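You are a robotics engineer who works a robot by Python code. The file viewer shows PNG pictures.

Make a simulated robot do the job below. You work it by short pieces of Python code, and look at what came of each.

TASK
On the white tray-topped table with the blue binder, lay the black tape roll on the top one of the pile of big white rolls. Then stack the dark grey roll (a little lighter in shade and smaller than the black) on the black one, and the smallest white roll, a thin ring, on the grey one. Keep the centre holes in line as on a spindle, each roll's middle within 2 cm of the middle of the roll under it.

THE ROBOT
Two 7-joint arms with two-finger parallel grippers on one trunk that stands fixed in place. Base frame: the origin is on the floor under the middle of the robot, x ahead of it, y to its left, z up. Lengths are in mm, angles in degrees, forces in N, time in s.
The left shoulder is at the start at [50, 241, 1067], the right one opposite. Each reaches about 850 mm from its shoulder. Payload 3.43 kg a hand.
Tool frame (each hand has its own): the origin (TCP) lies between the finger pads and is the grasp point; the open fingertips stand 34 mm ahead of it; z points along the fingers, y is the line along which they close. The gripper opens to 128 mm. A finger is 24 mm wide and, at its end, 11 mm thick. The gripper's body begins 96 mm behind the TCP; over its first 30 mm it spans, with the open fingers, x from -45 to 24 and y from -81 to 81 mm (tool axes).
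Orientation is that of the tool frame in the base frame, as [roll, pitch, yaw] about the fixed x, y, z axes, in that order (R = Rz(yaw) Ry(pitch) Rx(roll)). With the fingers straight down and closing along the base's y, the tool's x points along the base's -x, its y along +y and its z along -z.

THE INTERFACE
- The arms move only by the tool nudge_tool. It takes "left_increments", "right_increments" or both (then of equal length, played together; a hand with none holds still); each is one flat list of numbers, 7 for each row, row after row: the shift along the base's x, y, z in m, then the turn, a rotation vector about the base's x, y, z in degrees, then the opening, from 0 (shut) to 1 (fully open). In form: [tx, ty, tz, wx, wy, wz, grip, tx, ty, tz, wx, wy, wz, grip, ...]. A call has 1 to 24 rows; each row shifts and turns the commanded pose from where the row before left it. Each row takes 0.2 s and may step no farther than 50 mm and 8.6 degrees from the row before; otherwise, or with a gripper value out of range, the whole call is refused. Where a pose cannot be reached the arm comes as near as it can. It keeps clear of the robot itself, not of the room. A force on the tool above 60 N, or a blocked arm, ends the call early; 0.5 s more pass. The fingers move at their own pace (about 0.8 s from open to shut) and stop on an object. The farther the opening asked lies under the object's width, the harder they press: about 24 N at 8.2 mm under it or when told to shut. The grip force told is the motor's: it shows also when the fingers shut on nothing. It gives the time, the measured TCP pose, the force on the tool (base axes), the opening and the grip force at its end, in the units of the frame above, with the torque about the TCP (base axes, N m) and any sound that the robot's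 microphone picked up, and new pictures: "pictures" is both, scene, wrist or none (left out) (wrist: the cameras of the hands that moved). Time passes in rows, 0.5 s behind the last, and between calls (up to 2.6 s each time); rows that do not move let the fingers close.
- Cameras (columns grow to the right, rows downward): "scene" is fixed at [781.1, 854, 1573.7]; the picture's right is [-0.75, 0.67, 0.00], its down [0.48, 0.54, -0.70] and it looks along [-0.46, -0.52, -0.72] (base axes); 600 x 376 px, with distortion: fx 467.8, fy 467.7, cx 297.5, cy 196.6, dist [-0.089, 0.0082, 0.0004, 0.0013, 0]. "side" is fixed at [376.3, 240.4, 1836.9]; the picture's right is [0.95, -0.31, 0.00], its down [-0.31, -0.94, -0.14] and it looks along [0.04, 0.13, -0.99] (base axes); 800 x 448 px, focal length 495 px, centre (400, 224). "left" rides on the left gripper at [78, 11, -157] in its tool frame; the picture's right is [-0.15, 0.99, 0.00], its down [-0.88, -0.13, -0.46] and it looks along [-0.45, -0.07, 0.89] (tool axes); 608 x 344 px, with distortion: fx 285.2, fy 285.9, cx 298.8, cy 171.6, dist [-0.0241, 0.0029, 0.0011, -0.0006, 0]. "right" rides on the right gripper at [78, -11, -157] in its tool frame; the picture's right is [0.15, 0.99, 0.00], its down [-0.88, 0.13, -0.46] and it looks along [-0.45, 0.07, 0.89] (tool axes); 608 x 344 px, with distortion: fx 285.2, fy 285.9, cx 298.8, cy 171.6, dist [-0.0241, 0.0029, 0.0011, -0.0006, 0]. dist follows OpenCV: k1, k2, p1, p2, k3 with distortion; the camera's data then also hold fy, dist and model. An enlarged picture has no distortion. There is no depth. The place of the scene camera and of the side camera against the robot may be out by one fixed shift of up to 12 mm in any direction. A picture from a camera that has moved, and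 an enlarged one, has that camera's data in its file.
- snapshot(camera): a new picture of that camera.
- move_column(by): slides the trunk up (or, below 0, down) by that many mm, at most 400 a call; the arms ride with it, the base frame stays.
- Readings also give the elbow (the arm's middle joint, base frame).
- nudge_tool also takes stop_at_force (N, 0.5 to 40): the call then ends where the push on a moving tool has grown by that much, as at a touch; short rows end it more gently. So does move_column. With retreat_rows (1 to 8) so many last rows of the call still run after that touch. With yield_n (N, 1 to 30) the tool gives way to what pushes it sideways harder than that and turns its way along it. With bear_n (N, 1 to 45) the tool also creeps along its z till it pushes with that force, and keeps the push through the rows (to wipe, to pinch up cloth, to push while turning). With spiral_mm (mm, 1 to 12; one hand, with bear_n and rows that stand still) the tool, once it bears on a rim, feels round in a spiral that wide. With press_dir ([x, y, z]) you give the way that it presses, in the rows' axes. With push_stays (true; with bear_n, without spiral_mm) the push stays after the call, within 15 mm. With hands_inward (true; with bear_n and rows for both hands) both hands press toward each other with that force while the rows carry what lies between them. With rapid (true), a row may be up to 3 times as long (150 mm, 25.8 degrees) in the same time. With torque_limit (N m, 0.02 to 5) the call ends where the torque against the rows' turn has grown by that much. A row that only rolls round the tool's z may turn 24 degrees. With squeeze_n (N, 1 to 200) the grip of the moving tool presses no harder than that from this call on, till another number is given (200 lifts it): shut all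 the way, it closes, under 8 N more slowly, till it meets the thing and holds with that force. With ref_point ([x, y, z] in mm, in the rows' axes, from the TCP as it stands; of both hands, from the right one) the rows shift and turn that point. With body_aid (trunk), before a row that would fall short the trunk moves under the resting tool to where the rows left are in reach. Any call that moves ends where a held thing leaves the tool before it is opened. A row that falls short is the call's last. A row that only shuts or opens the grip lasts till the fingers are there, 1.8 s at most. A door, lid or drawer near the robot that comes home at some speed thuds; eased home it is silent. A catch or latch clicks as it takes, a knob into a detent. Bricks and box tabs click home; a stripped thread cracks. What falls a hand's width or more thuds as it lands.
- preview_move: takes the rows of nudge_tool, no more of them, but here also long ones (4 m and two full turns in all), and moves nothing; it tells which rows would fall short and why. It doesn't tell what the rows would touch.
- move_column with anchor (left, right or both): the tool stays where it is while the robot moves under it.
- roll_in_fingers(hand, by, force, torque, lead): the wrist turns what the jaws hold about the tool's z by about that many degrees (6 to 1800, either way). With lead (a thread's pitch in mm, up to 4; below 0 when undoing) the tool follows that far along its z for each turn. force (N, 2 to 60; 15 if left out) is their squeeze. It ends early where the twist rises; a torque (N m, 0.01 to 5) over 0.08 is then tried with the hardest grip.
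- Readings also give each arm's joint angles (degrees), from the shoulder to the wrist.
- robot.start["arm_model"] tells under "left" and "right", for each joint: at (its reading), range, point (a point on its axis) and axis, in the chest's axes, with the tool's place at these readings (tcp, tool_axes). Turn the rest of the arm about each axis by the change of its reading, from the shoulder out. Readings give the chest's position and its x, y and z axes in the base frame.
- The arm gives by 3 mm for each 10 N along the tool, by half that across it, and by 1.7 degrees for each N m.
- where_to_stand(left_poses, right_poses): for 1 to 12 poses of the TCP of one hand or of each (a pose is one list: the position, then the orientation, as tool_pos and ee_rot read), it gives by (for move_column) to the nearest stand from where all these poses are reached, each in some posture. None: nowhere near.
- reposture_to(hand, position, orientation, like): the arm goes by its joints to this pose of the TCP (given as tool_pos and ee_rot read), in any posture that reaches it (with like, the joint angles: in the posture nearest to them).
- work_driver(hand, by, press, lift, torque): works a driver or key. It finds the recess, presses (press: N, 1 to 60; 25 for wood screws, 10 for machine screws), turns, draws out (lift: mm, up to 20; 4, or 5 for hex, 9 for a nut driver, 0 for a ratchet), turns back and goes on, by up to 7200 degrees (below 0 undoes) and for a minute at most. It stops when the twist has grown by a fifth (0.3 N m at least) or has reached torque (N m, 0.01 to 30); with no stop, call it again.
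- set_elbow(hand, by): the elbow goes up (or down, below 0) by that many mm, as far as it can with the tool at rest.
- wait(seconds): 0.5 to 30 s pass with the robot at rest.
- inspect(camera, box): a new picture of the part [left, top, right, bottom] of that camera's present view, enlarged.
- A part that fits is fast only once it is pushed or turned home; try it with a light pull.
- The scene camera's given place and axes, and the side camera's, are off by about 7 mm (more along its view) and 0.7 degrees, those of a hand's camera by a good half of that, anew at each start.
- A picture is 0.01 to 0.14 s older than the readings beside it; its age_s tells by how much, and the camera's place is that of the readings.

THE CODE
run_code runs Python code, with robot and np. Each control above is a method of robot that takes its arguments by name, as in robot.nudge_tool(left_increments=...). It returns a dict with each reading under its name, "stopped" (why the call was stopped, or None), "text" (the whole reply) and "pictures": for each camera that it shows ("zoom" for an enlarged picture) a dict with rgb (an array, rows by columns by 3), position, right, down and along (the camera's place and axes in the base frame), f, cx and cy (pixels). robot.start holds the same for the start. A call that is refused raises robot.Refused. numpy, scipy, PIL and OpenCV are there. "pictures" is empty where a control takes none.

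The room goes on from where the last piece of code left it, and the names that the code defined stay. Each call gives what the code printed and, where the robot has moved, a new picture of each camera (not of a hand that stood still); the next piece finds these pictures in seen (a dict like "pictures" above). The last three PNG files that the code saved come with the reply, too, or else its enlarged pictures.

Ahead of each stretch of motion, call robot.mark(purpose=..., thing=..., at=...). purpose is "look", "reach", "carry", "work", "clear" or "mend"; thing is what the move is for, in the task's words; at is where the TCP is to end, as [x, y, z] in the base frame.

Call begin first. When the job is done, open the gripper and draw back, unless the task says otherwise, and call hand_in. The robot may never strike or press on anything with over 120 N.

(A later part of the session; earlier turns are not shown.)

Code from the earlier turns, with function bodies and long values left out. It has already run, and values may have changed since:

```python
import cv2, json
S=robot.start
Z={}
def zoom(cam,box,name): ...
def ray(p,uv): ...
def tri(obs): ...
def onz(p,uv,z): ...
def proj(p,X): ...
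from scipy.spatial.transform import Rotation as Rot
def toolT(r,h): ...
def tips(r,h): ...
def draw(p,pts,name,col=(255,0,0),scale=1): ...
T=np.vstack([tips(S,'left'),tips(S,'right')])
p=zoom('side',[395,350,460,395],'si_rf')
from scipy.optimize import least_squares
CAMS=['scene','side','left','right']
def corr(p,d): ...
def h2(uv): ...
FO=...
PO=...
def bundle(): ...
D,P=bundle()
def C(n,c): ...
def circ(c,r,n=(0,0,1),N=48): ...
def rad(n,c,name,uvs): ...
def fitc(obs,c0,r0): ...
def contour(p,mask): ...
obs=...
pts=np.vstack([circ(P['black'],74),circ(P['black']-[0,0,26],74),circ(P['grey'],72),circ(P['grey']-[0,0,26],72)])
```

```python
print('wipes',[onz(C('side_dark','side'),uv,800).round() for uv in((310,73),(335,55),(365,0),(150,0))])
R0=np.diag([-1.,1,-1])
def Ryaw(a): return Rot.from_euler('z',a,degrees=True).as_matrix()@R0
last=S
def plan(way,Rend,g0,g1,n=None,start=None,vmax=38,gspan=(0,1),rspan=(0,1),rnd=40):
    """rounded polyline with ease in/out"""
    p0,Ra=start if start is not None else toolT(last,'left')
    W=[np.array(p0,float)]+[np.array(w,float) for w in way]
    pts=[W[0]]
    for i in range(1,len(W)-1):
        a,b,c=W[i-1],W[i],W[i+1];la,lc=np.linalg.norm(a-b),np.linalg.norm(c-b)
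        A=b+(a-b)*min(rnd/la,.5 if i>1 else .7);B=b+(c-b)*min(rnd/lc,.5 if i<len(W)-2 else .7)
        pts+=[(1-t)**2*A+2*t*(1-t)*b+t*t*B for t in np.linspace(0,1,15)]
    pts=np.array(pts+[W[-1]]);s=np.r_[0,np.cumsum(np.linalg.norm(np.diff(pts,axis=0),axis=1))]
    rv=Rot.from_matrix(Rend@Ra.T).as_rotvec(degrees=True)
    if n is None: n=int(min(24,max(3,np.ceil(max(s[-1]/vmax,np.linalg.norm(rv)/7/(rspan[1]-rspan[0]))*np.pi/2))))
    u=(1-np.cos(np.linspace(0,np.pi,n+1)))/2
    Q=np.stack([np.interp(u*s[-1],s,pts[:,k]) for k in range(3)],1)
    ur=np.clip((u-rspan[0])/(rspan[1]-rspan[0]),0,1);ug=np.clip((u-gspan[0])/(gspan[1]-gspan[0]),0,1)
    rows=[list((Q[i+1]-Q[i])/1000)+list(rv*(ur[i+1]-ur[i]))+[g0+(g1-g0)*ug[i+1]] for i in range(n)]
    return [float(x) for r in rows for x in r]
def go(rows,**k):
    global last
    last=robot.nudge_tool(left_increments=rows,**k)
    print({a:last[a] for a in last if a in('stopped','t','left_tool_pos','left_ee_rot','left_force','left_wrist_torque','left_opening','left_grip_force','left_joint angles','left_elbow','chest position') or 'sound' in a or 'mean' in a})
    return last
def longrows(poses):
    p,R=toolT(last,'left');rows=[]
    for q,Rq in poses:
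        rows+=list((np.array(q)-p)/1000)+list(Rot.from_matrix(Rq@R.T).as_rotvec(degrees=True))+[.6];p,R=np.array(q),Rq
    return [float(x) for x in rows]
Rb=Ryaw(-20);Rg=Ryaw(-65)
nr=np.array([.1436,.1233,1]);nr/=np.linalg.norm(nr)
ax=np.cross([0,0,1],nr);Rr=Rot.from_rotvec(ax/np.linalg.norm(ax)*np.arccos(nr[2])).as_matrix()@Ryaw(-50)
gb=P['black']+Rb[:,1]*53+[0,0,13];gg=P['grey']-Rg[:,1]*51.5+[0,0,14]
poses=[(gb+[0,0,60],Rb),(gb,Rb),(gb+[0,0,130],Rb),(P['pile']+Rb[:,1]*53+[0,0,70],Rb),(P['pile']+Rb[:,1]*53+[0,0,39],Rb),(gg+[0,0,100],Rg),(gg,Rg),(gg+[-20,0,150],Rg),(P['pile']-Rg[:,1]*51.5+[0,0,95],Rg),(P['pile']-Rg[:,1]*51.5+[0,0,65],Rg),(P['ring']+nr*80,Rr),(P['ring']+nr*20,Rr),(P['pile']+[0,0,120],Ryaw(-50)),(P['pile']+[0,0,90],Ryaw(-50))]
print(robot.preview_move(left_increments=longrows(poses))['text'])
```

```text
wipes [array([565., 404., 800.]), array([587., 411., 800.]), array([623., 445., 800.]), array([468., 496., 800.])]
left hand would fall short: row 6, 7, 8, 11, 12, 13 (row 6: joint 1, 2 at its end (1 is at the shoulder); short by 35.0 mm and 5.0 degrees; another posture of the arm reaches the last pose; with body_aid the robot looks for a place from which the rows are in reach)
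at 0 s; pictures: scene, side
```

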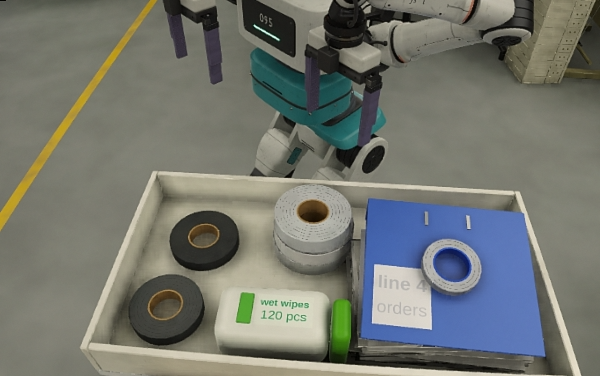

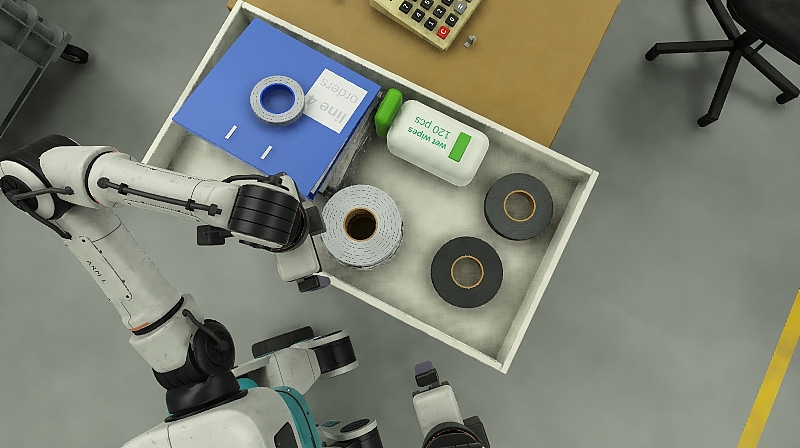

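```python
AM=S['arm_model']['left'];lo,hi=np.array(AM['range']).T
def fk(q,chest=(-0.7,0.6,1066.7),allp=False):
    R=np.eye(3);t=np.zeros(3);pts=[]
    for i in range(7):
        a=np.array(AM['axis'][i]);a=a/np.linalg.norm(a);p=np.array(AM['point'][i])
        pts.append(R@p+t+chest)
        Ri=Rot.from_rotvec(a*np.radians(q[i]-AM['at'][i])).as_matrix()
        t=t+R@(p-Ri@p);R=R@Ri
    p=R@np.array(AM['tcp'])+t+chest;Rt=R@np.array(AM['tool_axes']).T
    return (p,Rt,np.array(pts)) if allp else (p,Rt)
def ik(p,R,q0,chest=(-0.7,0.6,1066.7),w=.02):
    q0=np.clip(q0,lo+1.01,hi-1.01)
    def res(q):
        a,b=fk(q,chest);return np.r_[a-p,3*Rot.from_matrix(b@R.T).as_rotvec(degrees=True),w*(q-q0)]
    s=least_squares(res,q0,bounds=(lo+1,hi-1));return s.x,np.linalg.norm(s.fun[:6])
for nm,q in(('A',np.array(AM['at'])),('B',np.array([120,30,90,70,50,100,0.])),('C',np.array([120,30,90,70,-130,-100,0.])),('D',np.array([120,30,-90,70,130,-100,0.]))):
    print(nm)
    for p,R in poses:
        q,e=ik(p,R,q);print(p.round(),q.round(),round(e,1),fk(q,allp=True)[2][3].round())
```

```text
A
[535. 279. 860.] [-57. 146.  41.  82. 123. -68.  10.] 0.0 [ 280.  404. 1196.]
[535. 279. 800.] [-65. 146.  41.  82. 119. -62.  11.] 0.0 [ 294.  404. 1167.]
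[535. 279. 930.] [-52. 146.  45.  79. 125. -78.   8.] 0.0 [ 266.  405. 1218.]
[355. 433. 936.] [ -35.   96.   52.  112.  101. -103.    7.] 0.0 [  87.  549. 1098.]
[355. 433. 905.] [ -38.   94.   50.  113.   98. -100.    7.] 0.0 [  82.  550. 1088.]
[622. 306. 900.] [-65. 146.  54.  62. 118. -75. -45.] 24.6 [ 295.  402. 1169.]
[622. 306. 800.] [-65. 146.  38.  72. 124. -54. -44.] 40.7 [ 295.  405. 1164.]
[602. 306. 950.] [-65. 146.  64.  59. 113. -88. -44.] 12.3 [ 295.  400. 1172.]
[290. 362. 961.] [ -49.   94.   77.  129.  110. -110.  -19.] 0.0 [  81.  550. 1089.]
[290. 362. 931.] [ -52.   91.   74.  132.  106. -106.  -20.] 0.0 [  73.  551. 1079.]
[270. 674. 984.] [ -65.   83.   94.   75.   82. -114.  -74.] 49.7 [  31.  552. 1060.]
[262. 667. 925.] [ -65.   83.   85.   74.   84. -114.  -74.] 18.7 [  32.  552. 1057.]
[336. 384. 986.] [ -60.  100.   88.  116.  108. -112.  -11.] 0.0 [ 112.  544. 1102.]
[336. 384. 956.] [ -63.   98.   86.  119.  105. -108.  -11.] 0.0 [ 104.  546. 1093.]
B
[535. 279. 860.] [124. -22. 142.  82.  49.  64. 126.] 0.0 [ 300.  137. 1218.]
[535. 279. 800.] [118. -21. 144.  82.  51.  57. 124.] 0.0 [ 316.  142. 1190.]
[535. 279. 930.] [130. -22. 141.  79.  45.  72. 128.] 0.0 [ 282.  137. 1245.]
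[355. 433. 936.] [147. -10. 131. 112.  37.  58.  96.] 0.0 [ 228.  204. 1318.]
[355. 433. 905.] [145.  -8. 133. 113.  39.  53.  95.] 0.0 [ 240.  214. 1311.]
[622. 306. 900.] [114.  -7. 143.  44.  37.  79.  95.] 0.0 [ 338.  217. 1179.]
[622. 306. 800.] [105.  -7. 145.  46.  39.  68.  94.] 0.0 [ 352.  217. 1133.]
[602. 306. 950.] [122.  -9. 142.  50.  36.  81.  93.] 0.0 [ 320.  206. 1215.]
[290. 362. 961.] [165. -20. 138. 129.  30.  56.  58.] 0.0 [ 142.  149. 1349.]
[290. 362. 931.] [162. -17. 140. 132.  33.  50.  56.] 0.0 [ 157.  162. 1347.]
[270. 674. 984.] [144.  32. 116.  60.  15.  86.  59.] 0.0 [ 204.  423. 1265.]
[262. 667. 925.] [142.  33. 118.  70.  16.  76.  58.] 0.0 [ 211.  425. 1258.]
[336. 384. 986.] [159. -17. 135. 116.  30.  63.  75.] 0.0 [ 171.  163. 1342.]
[336. 384. 956.] [157. -16. 137. 119.  33.  58.  73.] 0.0 [ 183.  170. 1338.]
C
[535. 279. 860.] [ 124.  -22.  142.   82. -131.  -64.  -54.] 0.0 [ 300.  137. 1218.]
[535. 279. 800.] [ 118.  -21.  144.   82. -129.  -57.  -56.] 0.0 [ 316.  142. 1190.]
[535. 279. 930.] [ 131.  -22.  141.   79. -135.  -72.  -52.] 0.0 [ 282.  137. 1245.]
[355. 433. 936.] [ 147.  -10.  131.  112. -143.  -58.  -84.] 0.0 [ 228.  204. 1318.]
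[355. 433. 905.] [ 145.   -8.  133.  114. -141.  -53.  -85.] 0.0 [ 239.  214. 1311.]
[622. 306. 900.] [ 114.   -7.  143.   44. -143.  -79.  -85.] 0.0 [ 338.  217. 1179.]
[622. 306. 800.] [ 105.   -7.  145.   46. -141.  -68.  -86.] 0.0 [ 352.  217. 1133.]
[602. 306. 950.] [ 122.   -9.  143.   50. -144.  -81.  -87.] 0.0 [ 320.  206. 1215.]
[290. 362. 961.] [ 165.  -20.  138.  129. -150.  -56. -122.] 0.0 [ 141.  149. 1349.]
[290. 362. 931.] [ 162.  -17.  140.  132. -147.  -50. -124.] 0.0 [ 157.  162. 1347.]
[270. 674. 984.] [ 143.   32.  114.   60. -163.  -86. -122.] 0.0 [ 209.  421. 1263.]
[262. 667. 925.] [ 141.   32.  117.   70. -162.  -76. -124.] 0.0 [ 217.  423. 1256.]
[336. 384. 986.] [ 157.  -19.  133.  116. -147.  -64. -107.] 0.0 [ 178.  156. 1336.]
[336. 384. 956.] [ 155.  -17.  135.  119. -145.  -59. -109.] 0.0 [ 189.  162. 1332.]
D
[535. 279. 860.] [ 106.   43. -110.   82.  103.  -83.   16.] 0.0 [ 282.  439. 1127.]
[535. 279. 800.] [ 100.   43. -112.   82.  100.  -77.   17.] 0.0 [ 288.  438. 1103.]
[535. 279. 930.] [ 112.   42. -107.   79.  107.  -91.   15.] 0.0 [ 277.  434. 1154.]
[355. 433. 936.] [ 120.   85. -102.  112.   99. -106.    8.] 0.0 [  91.  549. 1086.]
[355. 433. 905.] [ 118.   87. -104.  114.   97. -101.    7.] 0.0 [  84.  550. 1079.]
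[622. 306. 900.] [100.  28. -99.  44. 100. -93. -49.] 0.1 [ 329.  369. 1115.]
[622. 306. 800.] [  91.   29. -101.   46.   98.  -83.  -48.] 0.0 [ 331.  373. 1068.]
[602. 306. 950.] [106.  31. -99.  50. 101. -98. -46.] 0.0 [ 316.  384. 1139.]
[290. 362. 961.] [ 117.   87.  -89.  129.  110. -111.  -19.] 0.0 [  84.  550. 1085.]
[290. 362. 931.] [ 114.   89.  -91.  132.  106. -106.  -20.] 0.0 [  74.  551. 1077.]
[270. 674. 984.] [   6.  111.  -10.   61.  112. -107.  -81.] 0.1 [  59.  533. 1174.]
[262. 667. 925.] [ 16. 110. -27.  70. 114. -98. -78.] 0.0 [  40.  537. 1164.]
[336. 384. 986.] [  4. 133.   0. 116. 131. -77. -30.] 0.0 [  54.  470. 1277.]
[336. 384. 956.] [  2. 131.  -2. 119. 128. -72. -28.] 0.0 [  61.  475. 1271.]
at 0 s; pictures: none, as the robot has not moved
```

```python
qA=np.array(AM['at'])
for zz,seed in((900,[112,38,-95,80,112,-82,15]),(900,[122,28,-80,80,125,-75,10])):
    qD,e=ik(np.array([gb[0],gb[1],zz]),Rb,np.array(seed,float));print(qD.round(),e)
    for t in np.linspace(0,1,11):
        p,R,pts=fk(qA+(qD-qA)*t,allp=True);print(round(t,1),p.round(),R[:,2].round(2),pts[3].round(),pts[5].round())
for p,R in poses:
    q,e=ik(p,R,np.array([135,45,-70,80,130,-85,-30.]));print(p.round(),q.round(),round(e,1),fk(q,allp=True)[2][3].round())
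```

```text
[ 108.   43. -106.   80.  104.  -89.   16.] 0.0012009958352530118
0.0 [ 257.  358. 1064.] [ 0. -0. -1.] [   3.  503. 1228.] [ 257.  358. 1300.]
0.1 [ 277.  379. 1050.] [ 0.06 -0.16 -0.99] [1.000e+00 5.250e+02 1.184e+03] [ 264.  417. 1283.]
0.2 [ 301.  391. 1028.] [ 0.09 -0.3  -0.95] [  12.  541. 1142.] [ 280.  462. 1252.]
0.3 [ 329.  392. 1002.] [ 0.1  -0.41 -0.91] [  35.  550. 1104.] [ 307.  488. 1216.]
0.4 [360. 380. 974.] [ 0.08 -0.48 -0.87] [  67.  552. 1075.] [ 342.  494. 1180.]
0.5 [392. 359. 948.] [ 0.04 -0.52 -0.86] [ 106.  547. 1056.] [ 383.  481. 1150.]
0.6 [423. 331. 926.] [-0.01 -0.51 -0.86] [ 148.  536. 1049.] [ 425.  451. 1129.]
0.7 [451. 304. 908.] [-0.05 -0.45 -0.89] [ 190.  519. 1055.] [ 463.  411. 1118.]
0.8 [478. 283. 895.] [-0.07 -0.34 -0.94] [ 228.  496. 1073.] [ 494.  365. 1116.]
0.9 [505. 274. 891.] [-0.05 -0.19 -0.98] [ 258.  469. 1101.] [ 518.  319. 1123.]
1.0 [535. 279. 900.] [-0. -0. -1.] [ 279.  438. 1137.] [ 535.  279. 1136.]
[ 110.   43. -108.   80.  105.  -88.   15.] 0.003361337696003271
0.0 [ 257.  358. 1064.] [ 0. -0. -1.] [   3.  503. 1228.] [ 257.  358. 1300.]
0.1 [ 277.  379. 1050.] [ 0.05 -0.17 -0.98] [1.000e+00 5.250e+02 1.184e+03] [ 264.  418. 1282.]
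0.2 [ 301.  390. 1028.] [ 0.09 -0.31 -0.95] [  12.  541. 1141.] [ 281.  462. 1251.]
0.3 [ 330.  390. 1001.] [ 0.09 -0.42 -0.9 ] [  35.  550. 1103.] [ 308.  488. 1214.]
0.4 [361. 377. 973.] [ 0.07 -0.49 -0.87] [  68.  552. 1074.] [ 344.  494. 1178.]
0.5 [393. 355. 948.] [ 0.03 -0.53 -0.85] [ 107.  547. 1056.] [ 385.  479. 1148.]
0.6 [423. 327. 925.] [-0.01 -0.52 -0.86] [ 149.  535. 1050.] [ 427.  449. 1127.]
0.7 [451. 300. 907.] [-0.06 -0.46 -0.89] [ 191.  518. 1057.] [ 464.  408. 1117.]
0.8 [478. 279. 895.] [-0.07 -0.35 -0.93] [ 229.  495. 1076.] [ 495.  362. 1115.]
0.9 [505. 272. 891.] [-0.06 -0.2  -0.98] [ 259.  468. 1105.] [ 518.  318. 1122.]
1.0 [535. 279. 900.] [-0. -0. -1.] [ 279.  437. 1142.] [ 535.  279. 1136.]
[535. 279. 860.] [ 105.   43. -109.   82.  102.  -84.   16.] 0.0 [ 282.  440. 1124.]
[535. 279. 800.] [  99.   43. -110.   82.   99.  -77.   17.] 0.0 [ 287.  439. 1098.]
[535. 279. 930.] [ 112.   42. -107.   79.  106.  -92.   15.] 0.0 [ 277.  434. 1152.]
[355. 433. 936.] [ 113.   85.  -95.  112.   99. -107.    8.] 0.0 [  92.  549. 1083.]
[355. 433. 905.] [ 110.   87.  -97.  113.   96. -102.    7.] 0.0 [  85.  550. 1077.]
[622. 306. 900.] [ 102.   27. -104.   44.  103.  -92.  -49.] 0.0 [ 328.  367. 1121.]
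[622. 306. 800.] [  93.   28. -105.   46.  102.  -82.  -49.] 0.0 [ 331.  372. 1075.]
[602. 306. 950.] [ 108.   31. -103.   50.  104.  -97.  -46.] 0.0 [ 314.  383. 1146.]
[290. 362. 961.] [ 117.   87.  -89.  129.  110. -111.  -19.] 0.0 [  84.  550. 1085.]
[290. 362. 931.] [ 114.   89.  -91.  132.  106. -106.  -20.] 0.0 [  74.  551. 1077.]
[270. 674. 984.] [   6.  110.   -8.   61.  110. -108.  -80.] 0.1 [  58.  535. 1169.]
[262. 667. 925.] [  62.   96.  -48.   70.   91. -114.  -75.] 0.1 [  40.  552. 1087.]
[336. 384. 986.] [ 119.   80.  -91.  116.  108. -112.  -10.] 0.0 [ 112.  544. 1102.]
[336. 384. 956.] [ 116.   82.  -93.  119.  105. -108.  -11.] 0.0 [ 104.  546. 1092.]
at 0 s; pictures: none, as the robot has not moved
```

```python
for p,R in poses+[(P['ring']+[0,0,80],Ryaw(40)),(P['ring']+[0,0,20],Ryaw(40))]:
    q,e=ik(p,R,np.array([150,50,-135,80,130,-75,-20.]));print(p.round(),q.round(),round(e,1),fk(q,allp=True)[2][3].round())
qD,e=ik(np.array([gb[0],gb[1],880]),Rb,np.array([120,36,-128,80,122,-75,10.]));print(qD.round(),e)
for t in np.linspace(0,1,11):
    p,R,pts=fk(qA+(qD-qA)*t,allp=True);print(round(t,1),p.round(),R[:,2].round(2),pts[3].round(),pts[5].round(),[(p+R@[0,s*75,34]).round() for s in(-1,1)])
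```

```text
[535. 279. 860.] [ 125.   31. -145.   82.  128.  -65.    7.] 0.0 [ 280.  392. 1210.]
[535. 279. 800.] [ 119.   30. -146.   82.  126.  -58.    8.] 0.0 [ 297.  389. 1183.]
[535. 279. 930.] [ 132.   31. -143.   79.  131.  -74.    5.] 0.0 [ 264.  390. 1236.]
[355. 433. 936.] [ 158.   83. -142.  112.  102. -101.    7.] 0.0 [  84.  548. 1109.]
[355. 433. 905.] [ 153.   85. -142.  113.   99.  -98.    7.] 0.0 [  81.  550. 1094.]
[622. 306. 900.] [ 112.   23. -134.   44.  129.  -83.  -54.] 0.0 [ 325.  347. 1162.]
[622. 306. 800.] [ 103.   23. -135.   46.  128.  -72.  -53.] 0.0 [ 336.  350. 1117.]
[602. 306. 950.] [ 119.   25. -134.   50.  129.  -86.  -52.] 0.0 [ 307.  360. 1194.]
[290. 362. 961.] [ 159.   85. -132.  129.  111. -108.  -20.] 0.0 [  76.  550. 1099.]
[290. 362. 931.] [ 155.   88. -133.  132.  106. -105.  -20.] 0.0 [  72.  551. 1083.]
[270. 674. 984.] [ 155.   77. -146.   49.   95. -114.  -84.] 34.4 [  99.  541. 1132.]
[262. 667. 925.] [  62.   96.  -49.   70.   91. -114.  -75.] 0.2 [  40.  552. 1086.]
[336. 384. 986.] [ 165.   75. -142.  116.  113. -102.  -14.] 0.0 [  89.  538. 1150.]
[336. 384. 956.] [ 161.   78. -142.  119.  109. -100.  -14.] 0.0 [  88.  543. 1132.]
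[259. 664. 985.] [ 165.   82. -146.   58.   88. -114.   11.] 53.2 [  79.  548. 1112.]
[259. 664. 925.] [ 119.  102.  -94.   84.   80. -114.   19.] 0.0 [   8.  549. 1042.]
[ 121.   37. -131.   81.  118.  -75.   11.] 0.0012209044515294782
0.0 [ 257.  358. 1064.] [ 0. -0. -1.] [   3.  503. 1228.] [ 257.  358. 1300.] [array([ 257.,  283., 1031.]), array([ 257.,  433., 1030.])]
0.1 [ 278.  373. 1045.] [ 0.05 -0.21 -0.98] [1.00e+00 5.27e+02 1.18e+03] [ 266.  423. 1275.] [array([ 284.,  293., 1028.]), array([275., 439., 996.])]
0.2 [ 304.  376. 1019.] [ 0.07 -0.39 -0.92] [  14.  543. 1134.] [ 287.  468. 1236.] [array([ 312.,  294., 1017.]), array([302., 431., 958.])]
0.3 [335. 365. 990.] [ 0.07 -0.52 -0.85] [  41.  551. 1095.] [ 319.  488. 1191.] [array([ 341.,  283., 1001.]), array([333., 411., 922.])]
0.4 [367. 340. 962.] [ 0.03 -0.61 -0.79] [  78.  551. 1067.] [ 360.  483. 1149.] [array([370., 260., 980.]), array([367., 379., 889.])]
0.5 [398. 307. 935.] [-0.02 -0.64 -0.77] [ 123.  543. 1053.] [ 404.  457. 1117.] [array([395., 227., 957.]), array([400., 342., 861.])]
0.6 [425. 271. 911.] [-0.08 -0.62 -0.78] [ 168.  528. 1054.] [ 444.  417. 1095.] [array([415., 192., 931.]), array([429., 308., 838.])]
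0.7 [448. 243. 889.] [-0.13 -0.54 -0.83] [ 210.  507. 1071.] [ 478.  371. 1085.] [array([431., 164., 902.]), array([456., 286., 819.])]
0.8 [472. 232. 872.] [-0.13 -0.41 -0.9 ] [ 245.  481. 1101.] [ 503.  329. 1085.] [array([449., 153., 873.]), array([485., 283., 809.])]
0.9 [500. 243. 865.] [-0.09 -0.23 -0.97] [ 267.  450. 1140.] [ 521.  297. 1094.] [array([474., 167., 850.]), array([520., 305., 814.])]
1.0 [535. 279. 880.] [-0. -0. -1.] [ 277.  416. 1187.] [ 535.  279. 1116.] [array([509., 209., 846.]), array([560., 350., 846.])]
at 0 s; pictures: none, as the robot has not moved
```

```python
for dz in(60,100,140):
    print(dz);ch=(-0.7,0.6,1066.7+dz)
    for p,R in [poses[i] for i in(1,3,6,8,10,11,12)]+[(P['ring']+[0,0,80],Ryaw(40)),(P['ring']+[0,0,20],Ryaw(40))]:
        q,e=ik(p,R,np.array([120,50,-100,80,110,-85,-20.]),chest=ch);print(p.round(),q.round(),round(e,1),fk(q,ch,allp=True)[2][3].round())
```

```text
60
[535. 279. 800.] [  95.   41. -115.   79.   98.  -69.   16.] 0.0 [ 296.  430. 1140.]
[355. 433. 936.] [ 115.   88. -107.  115.   94.  -97.    7.] 0.0 [  80.  551. 1135.]
[622. 306. 800.] [  88.   26. -109.   42.  103.  -75.  -50.] 0.0 [ 336.  361. 1108.]
[290. 362. 961.] [ 118.   90. -102.  133.  101. -102.  -21.] 0.0 [  66.  552. 1131.]
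[270. 674. 984.] [  48.   94.  -34.   66.   90. -114.  -76.] 0.3 [  53.  552. 1146.]
[262. 667. 925.] [ 111.   97. -101.   72.   88. -108.  -74.] 0.0 [  34.  552. 1117.]
[336. 384. 986.] [ 120.   84. -103.  121.  102. -103.  -12.] 0.0 [  96.  548. 1149.]
[259. 664. 985.] [ 115.  102.  -90.   84.   82. -113.   20.] 0.0 [   6.  549. 1107.]
[259. 664. 925.] [ 109.  106.  -97.   86.   84. -102.   20.] 0.0 [ -11.  546. 1103.]
100
[535. 279. 800.] [  90.   39. -116.   76.   97.  -65.   16.] 0.0 [ 301.  423. 1159.]
[355. 433. 936.] [ 111.   88. -110.  115.   91.  -90.    7.] 0.0 [  78.  551. 1170.]
[622. 306. 800.] [  83.   24. -109.   37.  103.  -72.  -53.] 0.0 [ 338.  349. 1124.]
[290. 362. 961.] [ 113.   92. -106.  135.   95.  -96.  -22.] 0.0 [  59.  552. 1165.]
[270. 674. 984.] [ 114.   94. -101.   68.   87. -111.  -76.] 0.0 [  49.  552. 1162.]
[262. 667. 925.] [ 108.   97. -106.   72.   90. -101.  -74.] 0.0 [  31.  552. 1155.]
[336. 384. 986.] [ 116.   86. -106.  123.   97.  -98.  -12.] 0.0 [  89.  550. 1180.]
[259. 664. 985.] [ 111.  105.  -94.   86.   83. -105.   20.] 0.0 [  -6.  547. 1144.]
[259. 664. 925.] [ 106.  107. -102.   86.   85.  -94.   20.] 0.0 [ -16.  545. 1143.]
140
[535. 279. 800.] [  86.   37. -116.   72.   96.  -61.   15.] 0.0 [ 306.  414. 1178.]
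[355. 433. 936.] [ 107.   88. -114.  115.   88.  -83.    7.] 0.0 [  80.  551. 1208.]
[622. 306. 800.] [  78.   20. -108.   28.  104.  -69.  -57.] 0.1 [ 340.  327. 1137.]
[290. 362. 961.] [ 109.   92. -110.  135.   88.  -89.  -22.] 0.0 [  57.  552. 1202.]
[270. 674. 984.] [ 110.   95. -105.   69.   90. -104.  -76.] 0.0 [  44.  552. 1199.]
[262. 667. 925.] [ 105.   97. -112.   72.   94.  -93.  -75.] 0.0 [  34.  552. 1195.]
[336. 384. 986.] [ 112.   87. -109.  124.   92.  -91.  -13.] 0.0 [  86.  550. 1214.]
[259. 664. 985.] [108. 106. -99.  86.  85. -98.  20.] 0.0 [ -14.  545. 1183.]
[259. 664. 925.] [ 104.  106. -107.   86.   86.  -86.   20.] 0.0 [ -16.  545. 1185.]
at 0 s; pictures: none, as the robot has not moved
```

```python
for tgt in([520,283,980],[500,290,990],[450,305,1000]):
    qD,e=ik(np.array(tgt,float),Rb,np.array([105,48,-85,84,105,-100,14.]));print(tgt,qD.round(),e)
    for t in np.linspace(0.1,1,10):
        p,R,pts=fk(qA+(qD-qA)*t,allp=True);print(round(t,1),p.round(),R[:,2].round(2),[(p+R@[0,s*75,34]).round() for s in(-1,1)])
```

```text
[520, 283, 980] [ 107.   44.  -89.   79.  100. -105.   17.] 0.0018877312941965687
0.1 [ 274.  382. 1056.] [ 0.06 -0.14 -0.99] [array([ 280.,  303., 1033.]), array([ 272.,  451., 1012.])]
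0.2 [ 295.  397. 1041.] [ 0.09 -0.26 -0.96] [array([ 303.,  317., 1028.]), array([293., 461., 988.])]
0.3 [ 320.  403. 1021.] [ 0.1  -0.35 -0.93] [array([ 328.,  321., 1016.]), array([319., 461., 962.])]
0.4 [ 349.  398. 1000.] [ 0.09 -0.42 -0.9 ] [array([ 354.,  315., 1001.]), array([350., 451., 937.])]
0.5 [380. 382. 982.] [ 0.06 -0.46 -0.89] [array([380., 300., 986.]), array([384., 433., 917.])]
0.6 [411. 360. 968.] [ 0.01 -0.45 -0.89] [array([406., 278., 971.]), array([418., 411., 904.])]
0.7 [441. 334. 959.] [-0.02 -0.4  -0.91] [array([429., 253., 958.]), array([452., 388., 898.])]
0.8 [469. 311. 958.] [-0.05 -0.31 -0.95] [array([451., 231., 949.]), array([485., 369., 902.])]
0.9 [495. 293. 964.] [-0.04 -0.17 -0.98] [array([472., 216., 944.]), array([516., 357., 917.])]
1.0 [520. 283. 980.] [ 0. -0. -1.] [array([494., 213., 946.]), array([546., 353., 946.])]
[500, 290, 990] [ 108.   47.  -88.   84.  101. -106.   19.] 0.00131007429449978
0.1 [ 272.  381. 1056.] [ 0.05 -0.13 -0.99] [array([ 278.,  302., 1032.]), array([ 270.,  451., 1013.])]
0.2 [ 290.  396. 1041.] [ 0.09 -0.24 -0.97] [array([ 298.,  315., 1027.]), array([288., 460., 990.])]
0.3 [ 312.  401. 1023.] [ 0.1  -0.34 -0.94] [array([ 320.,  319., 1016.]), array([312., 460., 965.])]
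0.4 [ 339.  396. 1004.] [ 0.09 -0.4  -0.91] [array([ 344.,  314., 1003.]), array([340., 451., 942.])]
0.5 [368. 382. 987.] [ 0.06 -0.43 -0.9 ] [array([368., 300., 989.]), array([372., 435., 924.])]
0.6 [397. 362. 975.] [ 0.02 -0.43 -0.9 ] [array([391., 280., 976.]), array([405., 415., 912.])]
0.7 [426. 338. 968.] [-0.02 -0.38 -0.92] [array([413., 257., 966.]), array([437., 394., 908.])]
0.8 [452. 316. 968.] [-0.04 -0.3  -0.95] [array([433., 237., 958.]), array([468., 376., 913.])]
0.9 [477. 299. 974.] [-0.04 -0.17 -0.99] [array([453., 223., 953.]), array([498., 364., 928.])]
1.0 [500. 290. 990.] [ 0. -0. -1.] [array([474., 220., 956.]), array([526., 360., 956.])]
[450, 305, 1000] [ 110.   55.  -86.   96.  104. -109.   23.] 0.0031699809446508512
0.1 [ 266.  379. 1056.] [ 0.04 -0.11 -0.99] [array([ 271.,  301., 1030.]), array([ 264.,  450., 1013.])]
0.2 [ 279.  392. 1042.] [ 0.07 -0.21 -0.98] [array([ 286.,  312., 1024.]), array([276., 458., 993.])]
0.3 [ 295.  397. 1025.] [ 0.08 -0.29 -0.95] [array([ 302.,  315., 1015.]), array([294., 458., 971.])]
0.4 [ 316.  393. 1009.] [ 0.07 -0.35 -0.93] [array([ 320.,  310., 1003.]), array([317., 451., 951.])]
0.5 [339. 381. 995.] [ 0.05 -0.38 -0.92] [array([338., 299., 992.]), array([343., 438., 936.])]
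0.6 [363. 364. 986.] [ 0.02 -0.38 -0.93] [array([357., 282., 982.]), array([371., 421., 926.])]
0.7 [387. 345. 981.] [-0.01 -0.34 -0.94] [array([374., 264., 974.]), array([399., 404., 924.])]
0.8 [410. 327. 981.] [-0.03 -0.26 -0.97] [array([391., 248., 968.]), array([426., 389., 929.])]
0.9 [430. 313. 987.] [-0.03 -0.15 -0.99] [array([407., 237., 965.]), array([452., 379., 943.])]
1.0 [ 450.  305. 1000.] [-0. -0. -1.] [array([424., 235., 966.]), array([476., 375., 966.])]
at 0 s; pictures: none, as the robot has not moved
```

```python
robot.mark(purpose='reach',thing='black tape roll',at=[float(x) for x in gb])
def eul(R): return [float(x) for x in Rot.from_matrix(R).as_euler('xyz',degrees=True)]
last=robot.reposture_to(hand='left',position=[505,289,988],orientation=eul(Rb),like=[108,46,-88,83,101,-106,18])
print(last['text'])
```

```text
t: 3.3
left_tool_pos: [503.8, 289.2, 988.7]
left_ee_rot: [180.0, 0.1, 159.9]
left_force: [0.5, -0.3, 1.0]
left_wrist_torque: [-0.01, 0.01, 0.0]
left_opening: 128.1
left_grip_force: 0.0
left_joint angles: [104.8, 46.4, -83.9, 83.2, 98.5, -107.8, 18.6]
left_elbow: [269.2, 451.2, 1128.7]
right_tool_pos: [369.7, 49.0, 1094.7]
right_ee_rot: [179.9, 0.0, 180.0]
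right_force: [0.8, -0.5, -0.5]
right_wrist_torque: [0.0, 0.0, 0.02]
right_opening: 127.8
right_grip_force: 0.1
right_joint angles: [126.3, 2.1, -85.9, 76.2, -55.3, 102.5, -100.6]
right_elbow: [301.1, -231.2, 1257.1]
trunk travel left (down, up): [-239.0, 162.0]
chest position: [0.5, 0.8, 1068.8]
chest axes: [[1.0, 0.0, 0.0], [0.0, 1.0, 0.0], [0.0, 0.0, 1.0]]
at 3 s; pictures: scene, left, side
```

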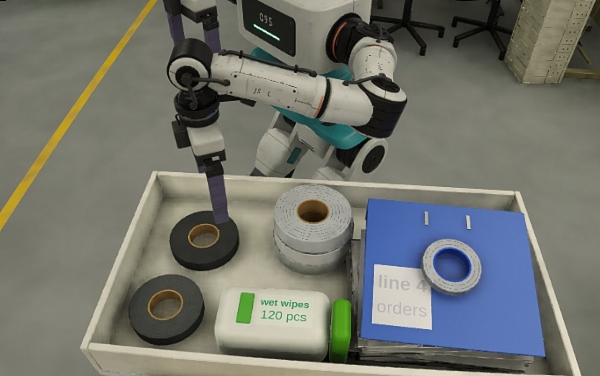

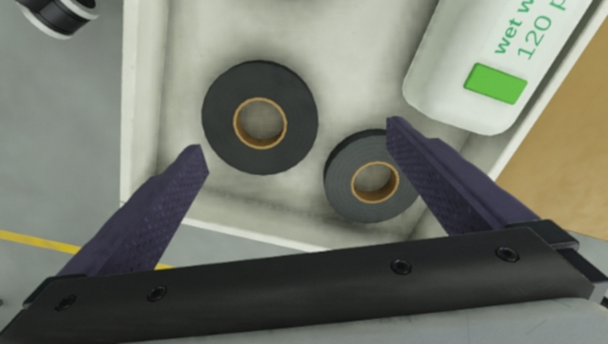

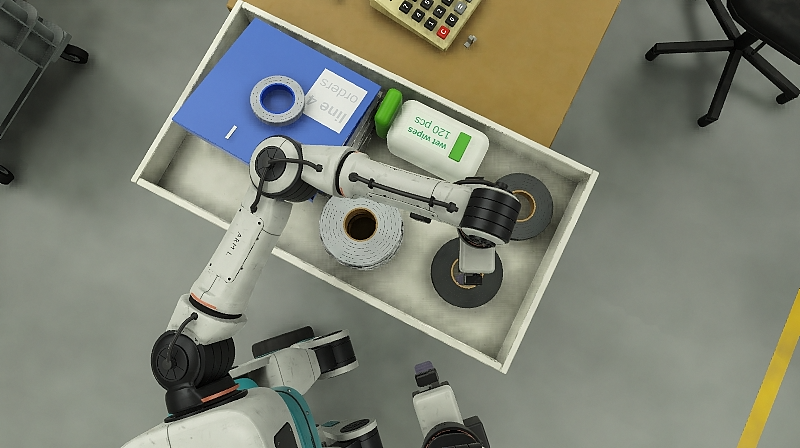

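```python
def core(p,near):
    im=p['rgb'].astype(int);m=((im[...,0]-im[...,2])>38)&((im[...,0]-im[...,1])>12)
    cs,_=cv2.findContours(m.astype(np.uint8),cv2.RETR_EXTERNAL,cv2.CHAIN_APPROX_NONE)
    cs=[c for c in cs if len(c)>60]
    c=min(cs,key=lambda c:np.linalg.norm(c[:,0].mean(0)-near));return c[:,0].astype(float)
def corefit(n,cam,X):
    p=C(n,cam);c=core(p,proj(p,X)[0]);Q=np.array([onz(p,uv,X[2])[:2] for uv in c])
    s=least_squares(lambda x:np.linalg.norm(Q-x[:2],axis=1)-x[2],[X[0],X[1],34],loss='soft_l1',f_scale=.5)
    uv=proj(p,[s.x[0],s.x[1],X[2]])[0];print(n,s.x.round(1),'rms',s.fun.std().round(2),uv.round(1));return tuple(uv)
p=zoom('left',[190,50,430,230],'l1')
for nm in('black','grey'):
    PO[nm]=[('side','side_dark',corefit('side_dark','side',P[nm]),.7),('scene','scene_dark',corefit('scene_dark','scene',P[nm]),.7),('left','l1',corefit('l1','left',P[nm]),.8)]
PO['black'].append(('left','l_pile',corefit('l_pile','left',P['black']),.8))
PO['pile']=[(c,n,corefit(n,c,P['pile']),s) for c,n,_,s in PO['pile']]
D,P=bundle()
draw(C('l1','left'),np.vstack([circ(P['black'],75),circ(P['black']-[0,0,26],30.7),circ(P['grey'],72),circ(P['grey']-[0,0,25],30.7)]),'o1',scale=2)
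```

```text
l1 {'position': array([ 436.4,  325.9, 1145. ]), 'right': array([ 4.774e-01,  8.786e-01, -4.000e-04]), 'down': array([ 0.7818, -0.4247,  0.4565]), 'along': array([ 0.401 , -0.2183, -0.8897]), 'f': 543.8, 'cx': 281.9, 'cy': 233.9, 'age_s': 0.032, 'rgb': (346, 608, 3)}
side_dark [516.  230.4  33.8] rms 0.22 [322.  312.9]
scene_dark [516.2 228.4  33.9] rms 0.3 [347.4  93. ]
l1 [517.2 231.1  34. ] rms 0.21 [207.7 143.6]
side_dark [668.4 328.4  33.7] rms 0.25 [468.5 127.9]
scene_dark [668.3 326.1  34. ] rms 0.26 [256.6 254.3]
l1 [671.  329.2  33.9] rms 0.25 [426.9 255.7]
l_pile [517.7 228.9  34. ] rms 0.38 [220.3 282.5]
side_white [336.4 384.2  33.5] rms 0.28 [458.9 329.7]
sc_pile [336.5 382.   33.9] rms 0.22 [292.2 123.4]
l_f [337.9 383.2  33.5] rms 0.19 [371.2 189. ]
r_all [337.6 383.2  31.1] rms 2.75 [504.6 119.1]
scene [-6.   -1.76 -3.09  0.02 -0.53 -1.06]
side [-3.54  4.4   6.71 -0.18 -0.02  0.02]
left [ 2.18  0.45  3.13 -0.17  0.57  0.07]
right [ 3.89  1.7   1.86 -0.16  0.02  0.11]
gap 1.3883765646711228 rms 0.6166918467151912 max 4.082815321698831 89
pile [337.2 383.7 867.9] [0.9 1.  1.4]
black [517.  231.4 789.6] [0.9 1.  1.8]
grey [668.8 329.6 790. ] [1.3 1.1 1.8]
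ring [258.7 664.7 905.5] [1.5 1.8 2.2]
bc [259.6 458.9 912.5] [1.  1.1 1.7]
tc [517.   22.7 834.2] [2.1 1.4 4. ]
tc2 [833.8 340.4 835.6] [2.1 1.8 3.3]
lab1 [365.5 713.5 867.2] [1.7 2.2 2.7]
lab3 [352.3 565.6 888.7] [1.4 1.7 2.5]
at 3 s; pictures: l1.png, o1.png
```

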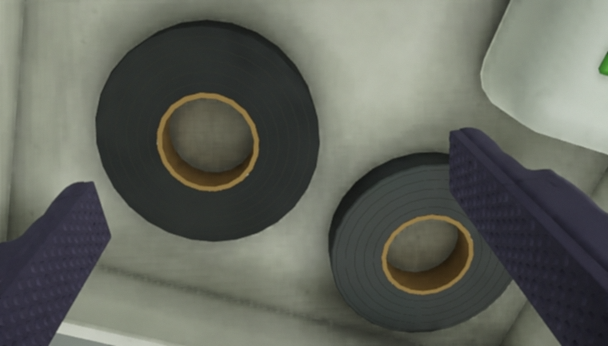

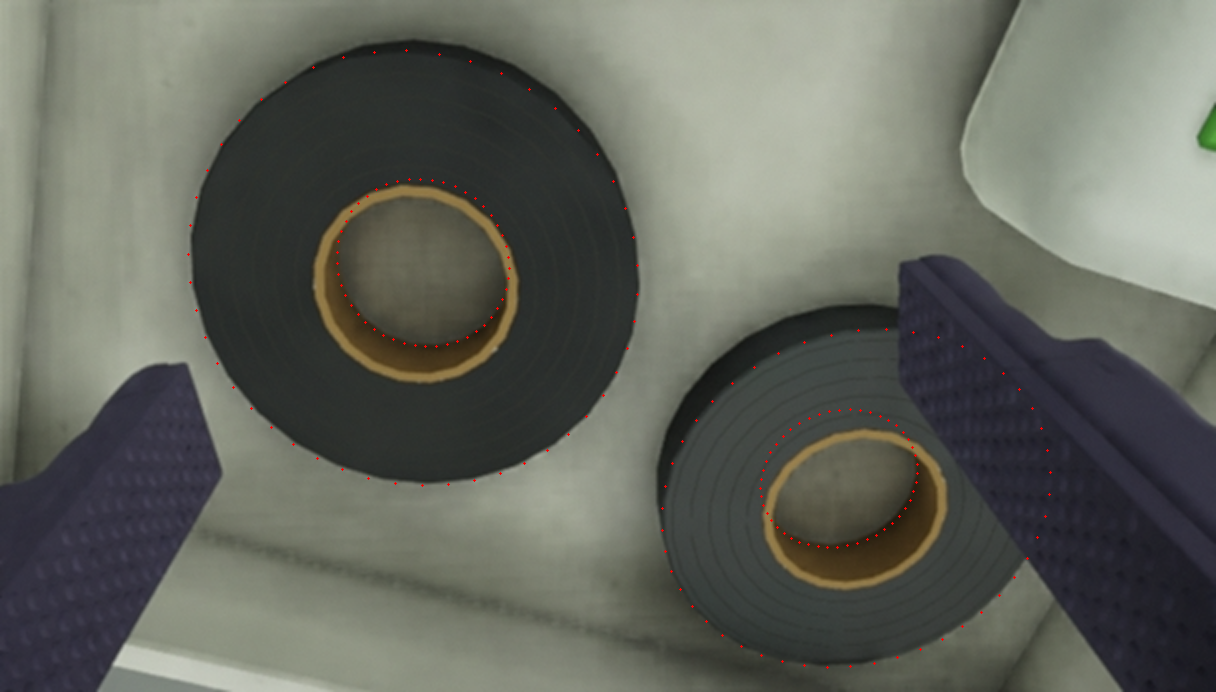

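```python
gb=P['black']+Rb[:,1]*51.2+[0,0,13.5]
robot.mark(purpose='reach',thing='black tape roll',at=[float(x) for x in gb])
go(plan([gb+[0,0,70],gb],Rb,1,.56,n=11,gspan=(0,.2)))
print(gb)
```

```text
{'stopped': None, 't': 5.8, 'left_tool_pos': [534.8, 279.5, 802.5], 'left_ee_rot': [180.0, 0.0, 159.9], 'left_force': [1.3, -0.4, -0.7], 'left_wrist_torque': [0.01, 0.01, -0.01], 'left_opening': 72.1, 'left_grip_force': 0.1, 'left_joint angles': [87.2, 44.7, -90.7, 81.9, 88.4, -87.0, 17.2], 'left_elbow': [285.0, 443.1, 1053.1], 'chest position': [-1.1, -1.0, 1065.2]}
[534.51656208 279.53394157 803.08542055]
at 6 s; pictures: scene, left, side
```

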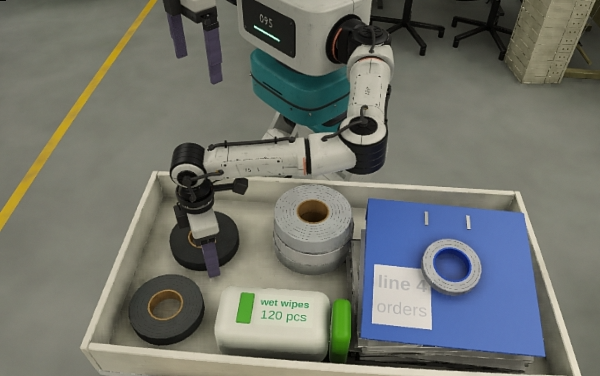

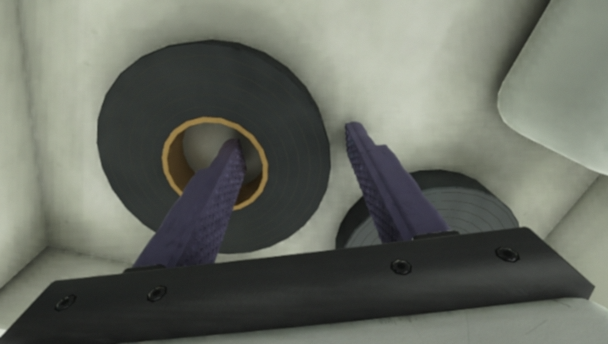

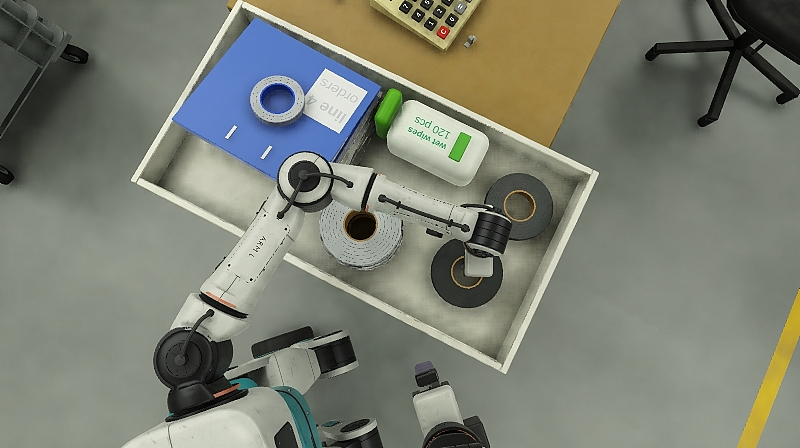

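```python
p=zoom('left',[80,30,400,260],'l2');rd2=last
PO['black'].append(('left','l2',corefit('l2','left',P['black']),.8))
D,P=bundle()
draw(C('l2','left'),np.vstack([circ(P['black'],74),circ(P['black'],34),circ(P['black']-[0,0,26],30.7),tips(last,'left')]),'o1',scale=2)
```

```text
l2 {'position': array([466.4, 316.1, 959.9]), 'right': array([0.4783, 0.8782, 0.0015]), 'down': array([ 0.7809, -0.4261,  0.4568]), 'along': array([ 0.4018, -0.2172, -0.8896]), 'f': 422.1, 'cx': 393.1, 'cy': 213.4, 'age_s': 0.036, 'rgb': (346, 608, 3)}
l2 [517.6 230.6  33.3] rms 1.61 [269.3 208.2]
scene [-5.49 -2.28 -2.33 -0.01 -0.58 -1.  ]
side [-4.16  4.49  7.24 -0.18  0.04  0.03]
left [ 2.3  -0.13  3.34 -0.32  0.54  0.09]
right [ 3.87  1.52  2.03 -0.21  0.02  0.13]
gap 1.3243024045933158 rms 0.6156025514368639 max 4.106858554844355 91
pile [337.6 383.5 868.1] [0.7 0.7 1.3]
black [517.3 231.3 790.5] [0.5 0.7 1.4]
grey [668.8 329.3 790.6] [1.  0.7 1.6]
ring [259.2 664.2 905.5] [1.4 1.3 2.1]
bc [260.  458.7 912.6] [0.9 0.9 1.7]
tc [517.   22.7 834.7] [2.  1.4 3.9]
tc2 [833.7 340.1 836.5] [1.8 1.7 3.1]
lab1 [365.9 713.  867.4] [1.5 1.6 2.6]
lab3 [352.7 565.2 888.9] [1.2 1.3 2.4]
at 6 s; pictures: l2.png, o1.png
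```

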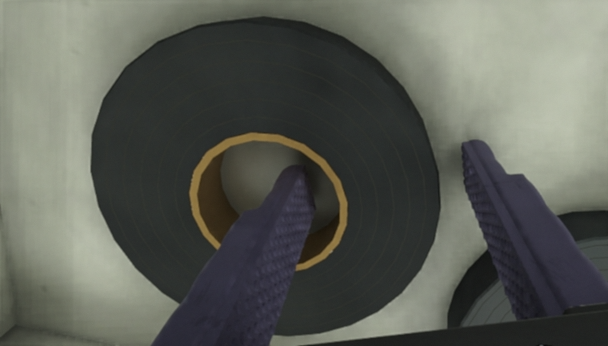

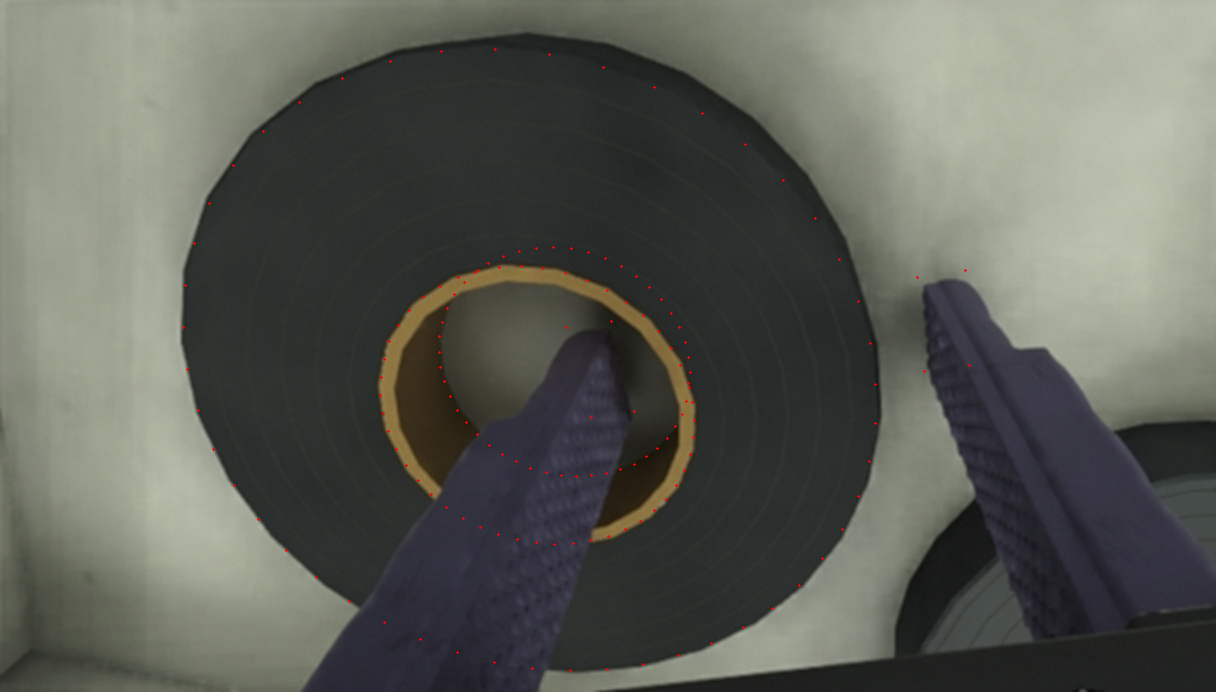

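```python
go([0,0,0,0,0,0,0])
pb=P['pile']+Rb[:,1]*51.2+[0,0,26+12]
if 38<last['left_opening']<52:
    robot.mark(purpose='carry',thing='black tape roll',at=[float(x) for x in pb])
    p0=toolT(last,'left')[0];dv=(pb-p0)*[1,1,0];dv/=np.linalg.norm(dv)
    go(plan([p0+[0,0,80],p0+dv*40+[0,0,132]],Rb,0,0,n=8))
    print(robot.preview_move(left_increments=longrows([(pb+[0,0,30],Rb),(pb,Rb),(pb+[0,0,50],Rb),(gg+[0,0,130],Rg),(gg,Rg)]))['text'])
```

```text
{'stopped': None, 't': 7.2, 'left_tool_pos': [534.9, 279.4, 802.6], 'left_ee_rot': [180.0, 0.0, 159.9], 'left_force': [0.7, -0.6, 0.5], 'left_mean force': [-0.14, -0.07, -0.01], 'left_wrist_torque': [0.08, -0.01, 0.02], 'left_opening': 48.0, 'left_grip_force': 24.1, 'left_joint angles': [87.2, 44.7, -90.7, 81.9, 88.4, -87.1, 17.2], 'left_elbow': [285.0, 443.1, 1053.1], 'right_mean force': [0.0, -0.21, -0.04], 'chest position': [-1.1, -1.0, 1065.2]}
{'stopped': None, 't': 9.2, 'left_tool_pos': [505.1, 306.8, 934.4], 'left_ee_rot': [179.9, 0.1, 159.9], 'left_force': [0.9, 1.0, -1.7], 'left_wrist_torque': [0.06, -0.04, 0.01], 'left_opening': 48.0, 'left_grip_force': 23.3, 'left_joint angles': [100.5, 50.3, -86.6, 86.7, 96.0, -101.8, 17.2], 'left_elbow': [259.0, 464.7, 1109.6], 'chest position': [0.2, -0.7, 1067.4]}
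every row is in reach
at 9 s; pictures: scene, left, side
```

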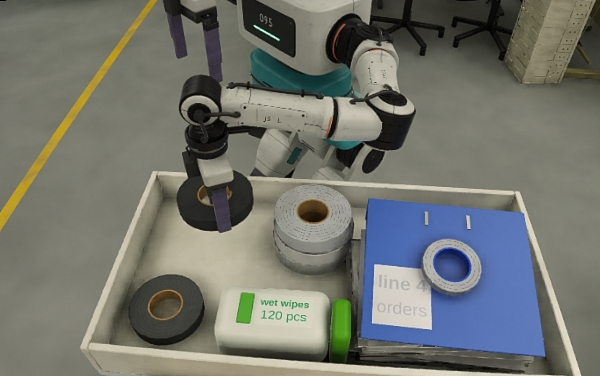

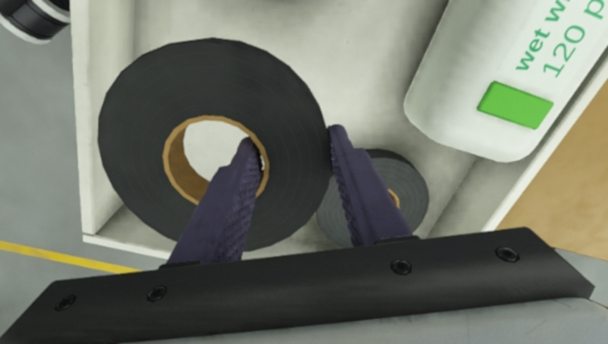

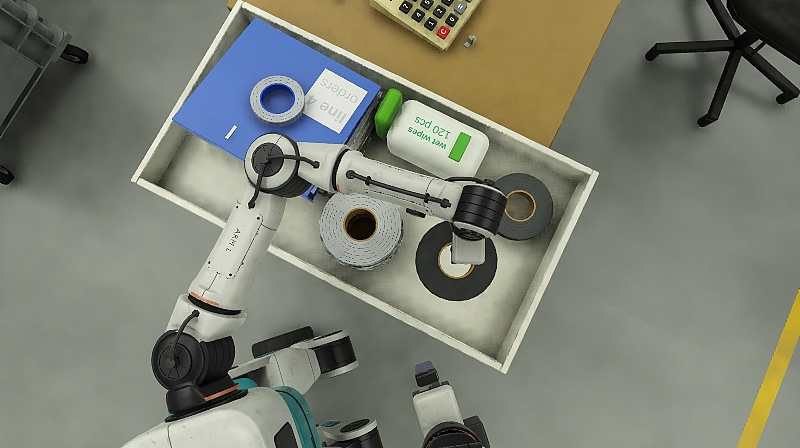

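```python
p=zoom('left',[80,30,400,260],'l3');pt,Rt=toolT(last,'left')
X=pt-Rt[:,1]*51.2-[0,0,12]
def edgefit(p,c0,radii,n0=(0,0,1),win=4,iters=3,fixr=True,excl=None):
    g=cv2.GaussianBlur(p['rgb'].astype(np.float32),(0,0),.8)
    from scipy.ndimage import map_coordinates
    x=np.r_[c0,n0[0]/n0[2],n0[1]/n0[2]]
    for it in range(iters):
        obs=[]
        for r in radii:
            ds=np.linspace(-win,win,33)*(1 if it==0 else .5)
            uv=np.stack([proj(p,circ(x[:3],r+d,(x[3],x[4],1),72)) for d in ds],1)
            for L in uv:
                if L.min()<2 or L[:,0].max()>g.shape[1]-3 or L[:,1].max()>g.shape[0]-3: continue
                v=np.stack([map_coordinates(g[...,k],[L[:,1],L[:,0]],order=1) for k in range(3)],1)
                if ((v[:,2]-v[:,1]>6)&(v[:,0]>v[:,1]-2)&(v[:,2]<110)).any(): continue
                gr=np.linalg.norm(np.gradient(v,axis=0),axis=1);j=gr.argmax()
                if np.linalg.norm(v[0]-v[-1])>35: obs.append((r,ray(p,L[j])))
        def res(x):
            n=np.array([x[3],x[4],1]);return [np.linalg.norm(o+d*((x[:3]-o)@n)/(d@n)-x[:3])-r for r,(o,d) in obs]
        s=least_squares(res,x,loss='cauchy',f_scale=.4);x=s.x
    print('fit',x.round(3),len(obs),np.median(abs(s.fun)).round(2));return x
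x2=edgefit(C('l2','left'),P['black'],[33.7],win=2.5)
x3=edgefit(C('l3','left'),X,[33.7],win=2.5);print(X)
draw(C('l3','left'),np.vstack([circ(X,74),circ(X,34),circ(X-[0,0,26],30.7)]),'o1',scale=2)
p=zoom('scene',[165,150,365,280],'s3');draw(C('s3','scene'),np.vstack([circ(X,74.5),circ(X-[0,0,26],74.5),circ(P['pile'],80)]),'o2',scale=2)
```

```text
l3 {'position': array([ 436.6,  342.2, 1092.1]), 'right': array([0.477 , 0.8789, 0.0012]), 'down': array([ 0.7821, -0.4251,  0.4556]), 'along': array([ 0.4009, -0.2164, -0.8902]), 'f': 422.1, 'cx': 393.1, 'cy': 213.4, 'age_s': 0.041, 'rgb': (346, 608, 3)}
fit [ 5.16635e+02  2.32346e+02  7.92859e+02 -7.00000e-03 -0.00000e+00] 59 0.13
fit [ 4.88019e+02  2.58110e+02  9.23858e+02  7.20000e-02 -3.40000e-02] 54 0.29
[487.5047969  258.71839393 922.31063932]
s3 {'position': array([ 781.1,  854. , 1573.7]), 'right': array([-0.7454,  0.6667,  0.    ]), 'down': array([ 0.4786,  0.5351, -0.6961]), 'along': array([-0.4641, -0.5188, -0.718 ]), 'f': 1341.4, 'cx': 394.8, 'cy': 134.8, 'age_s': 0.025, 'rgb': (377, 600, 3)}
at 9 s; pictures: o1.png, s3.png, o2.png
```

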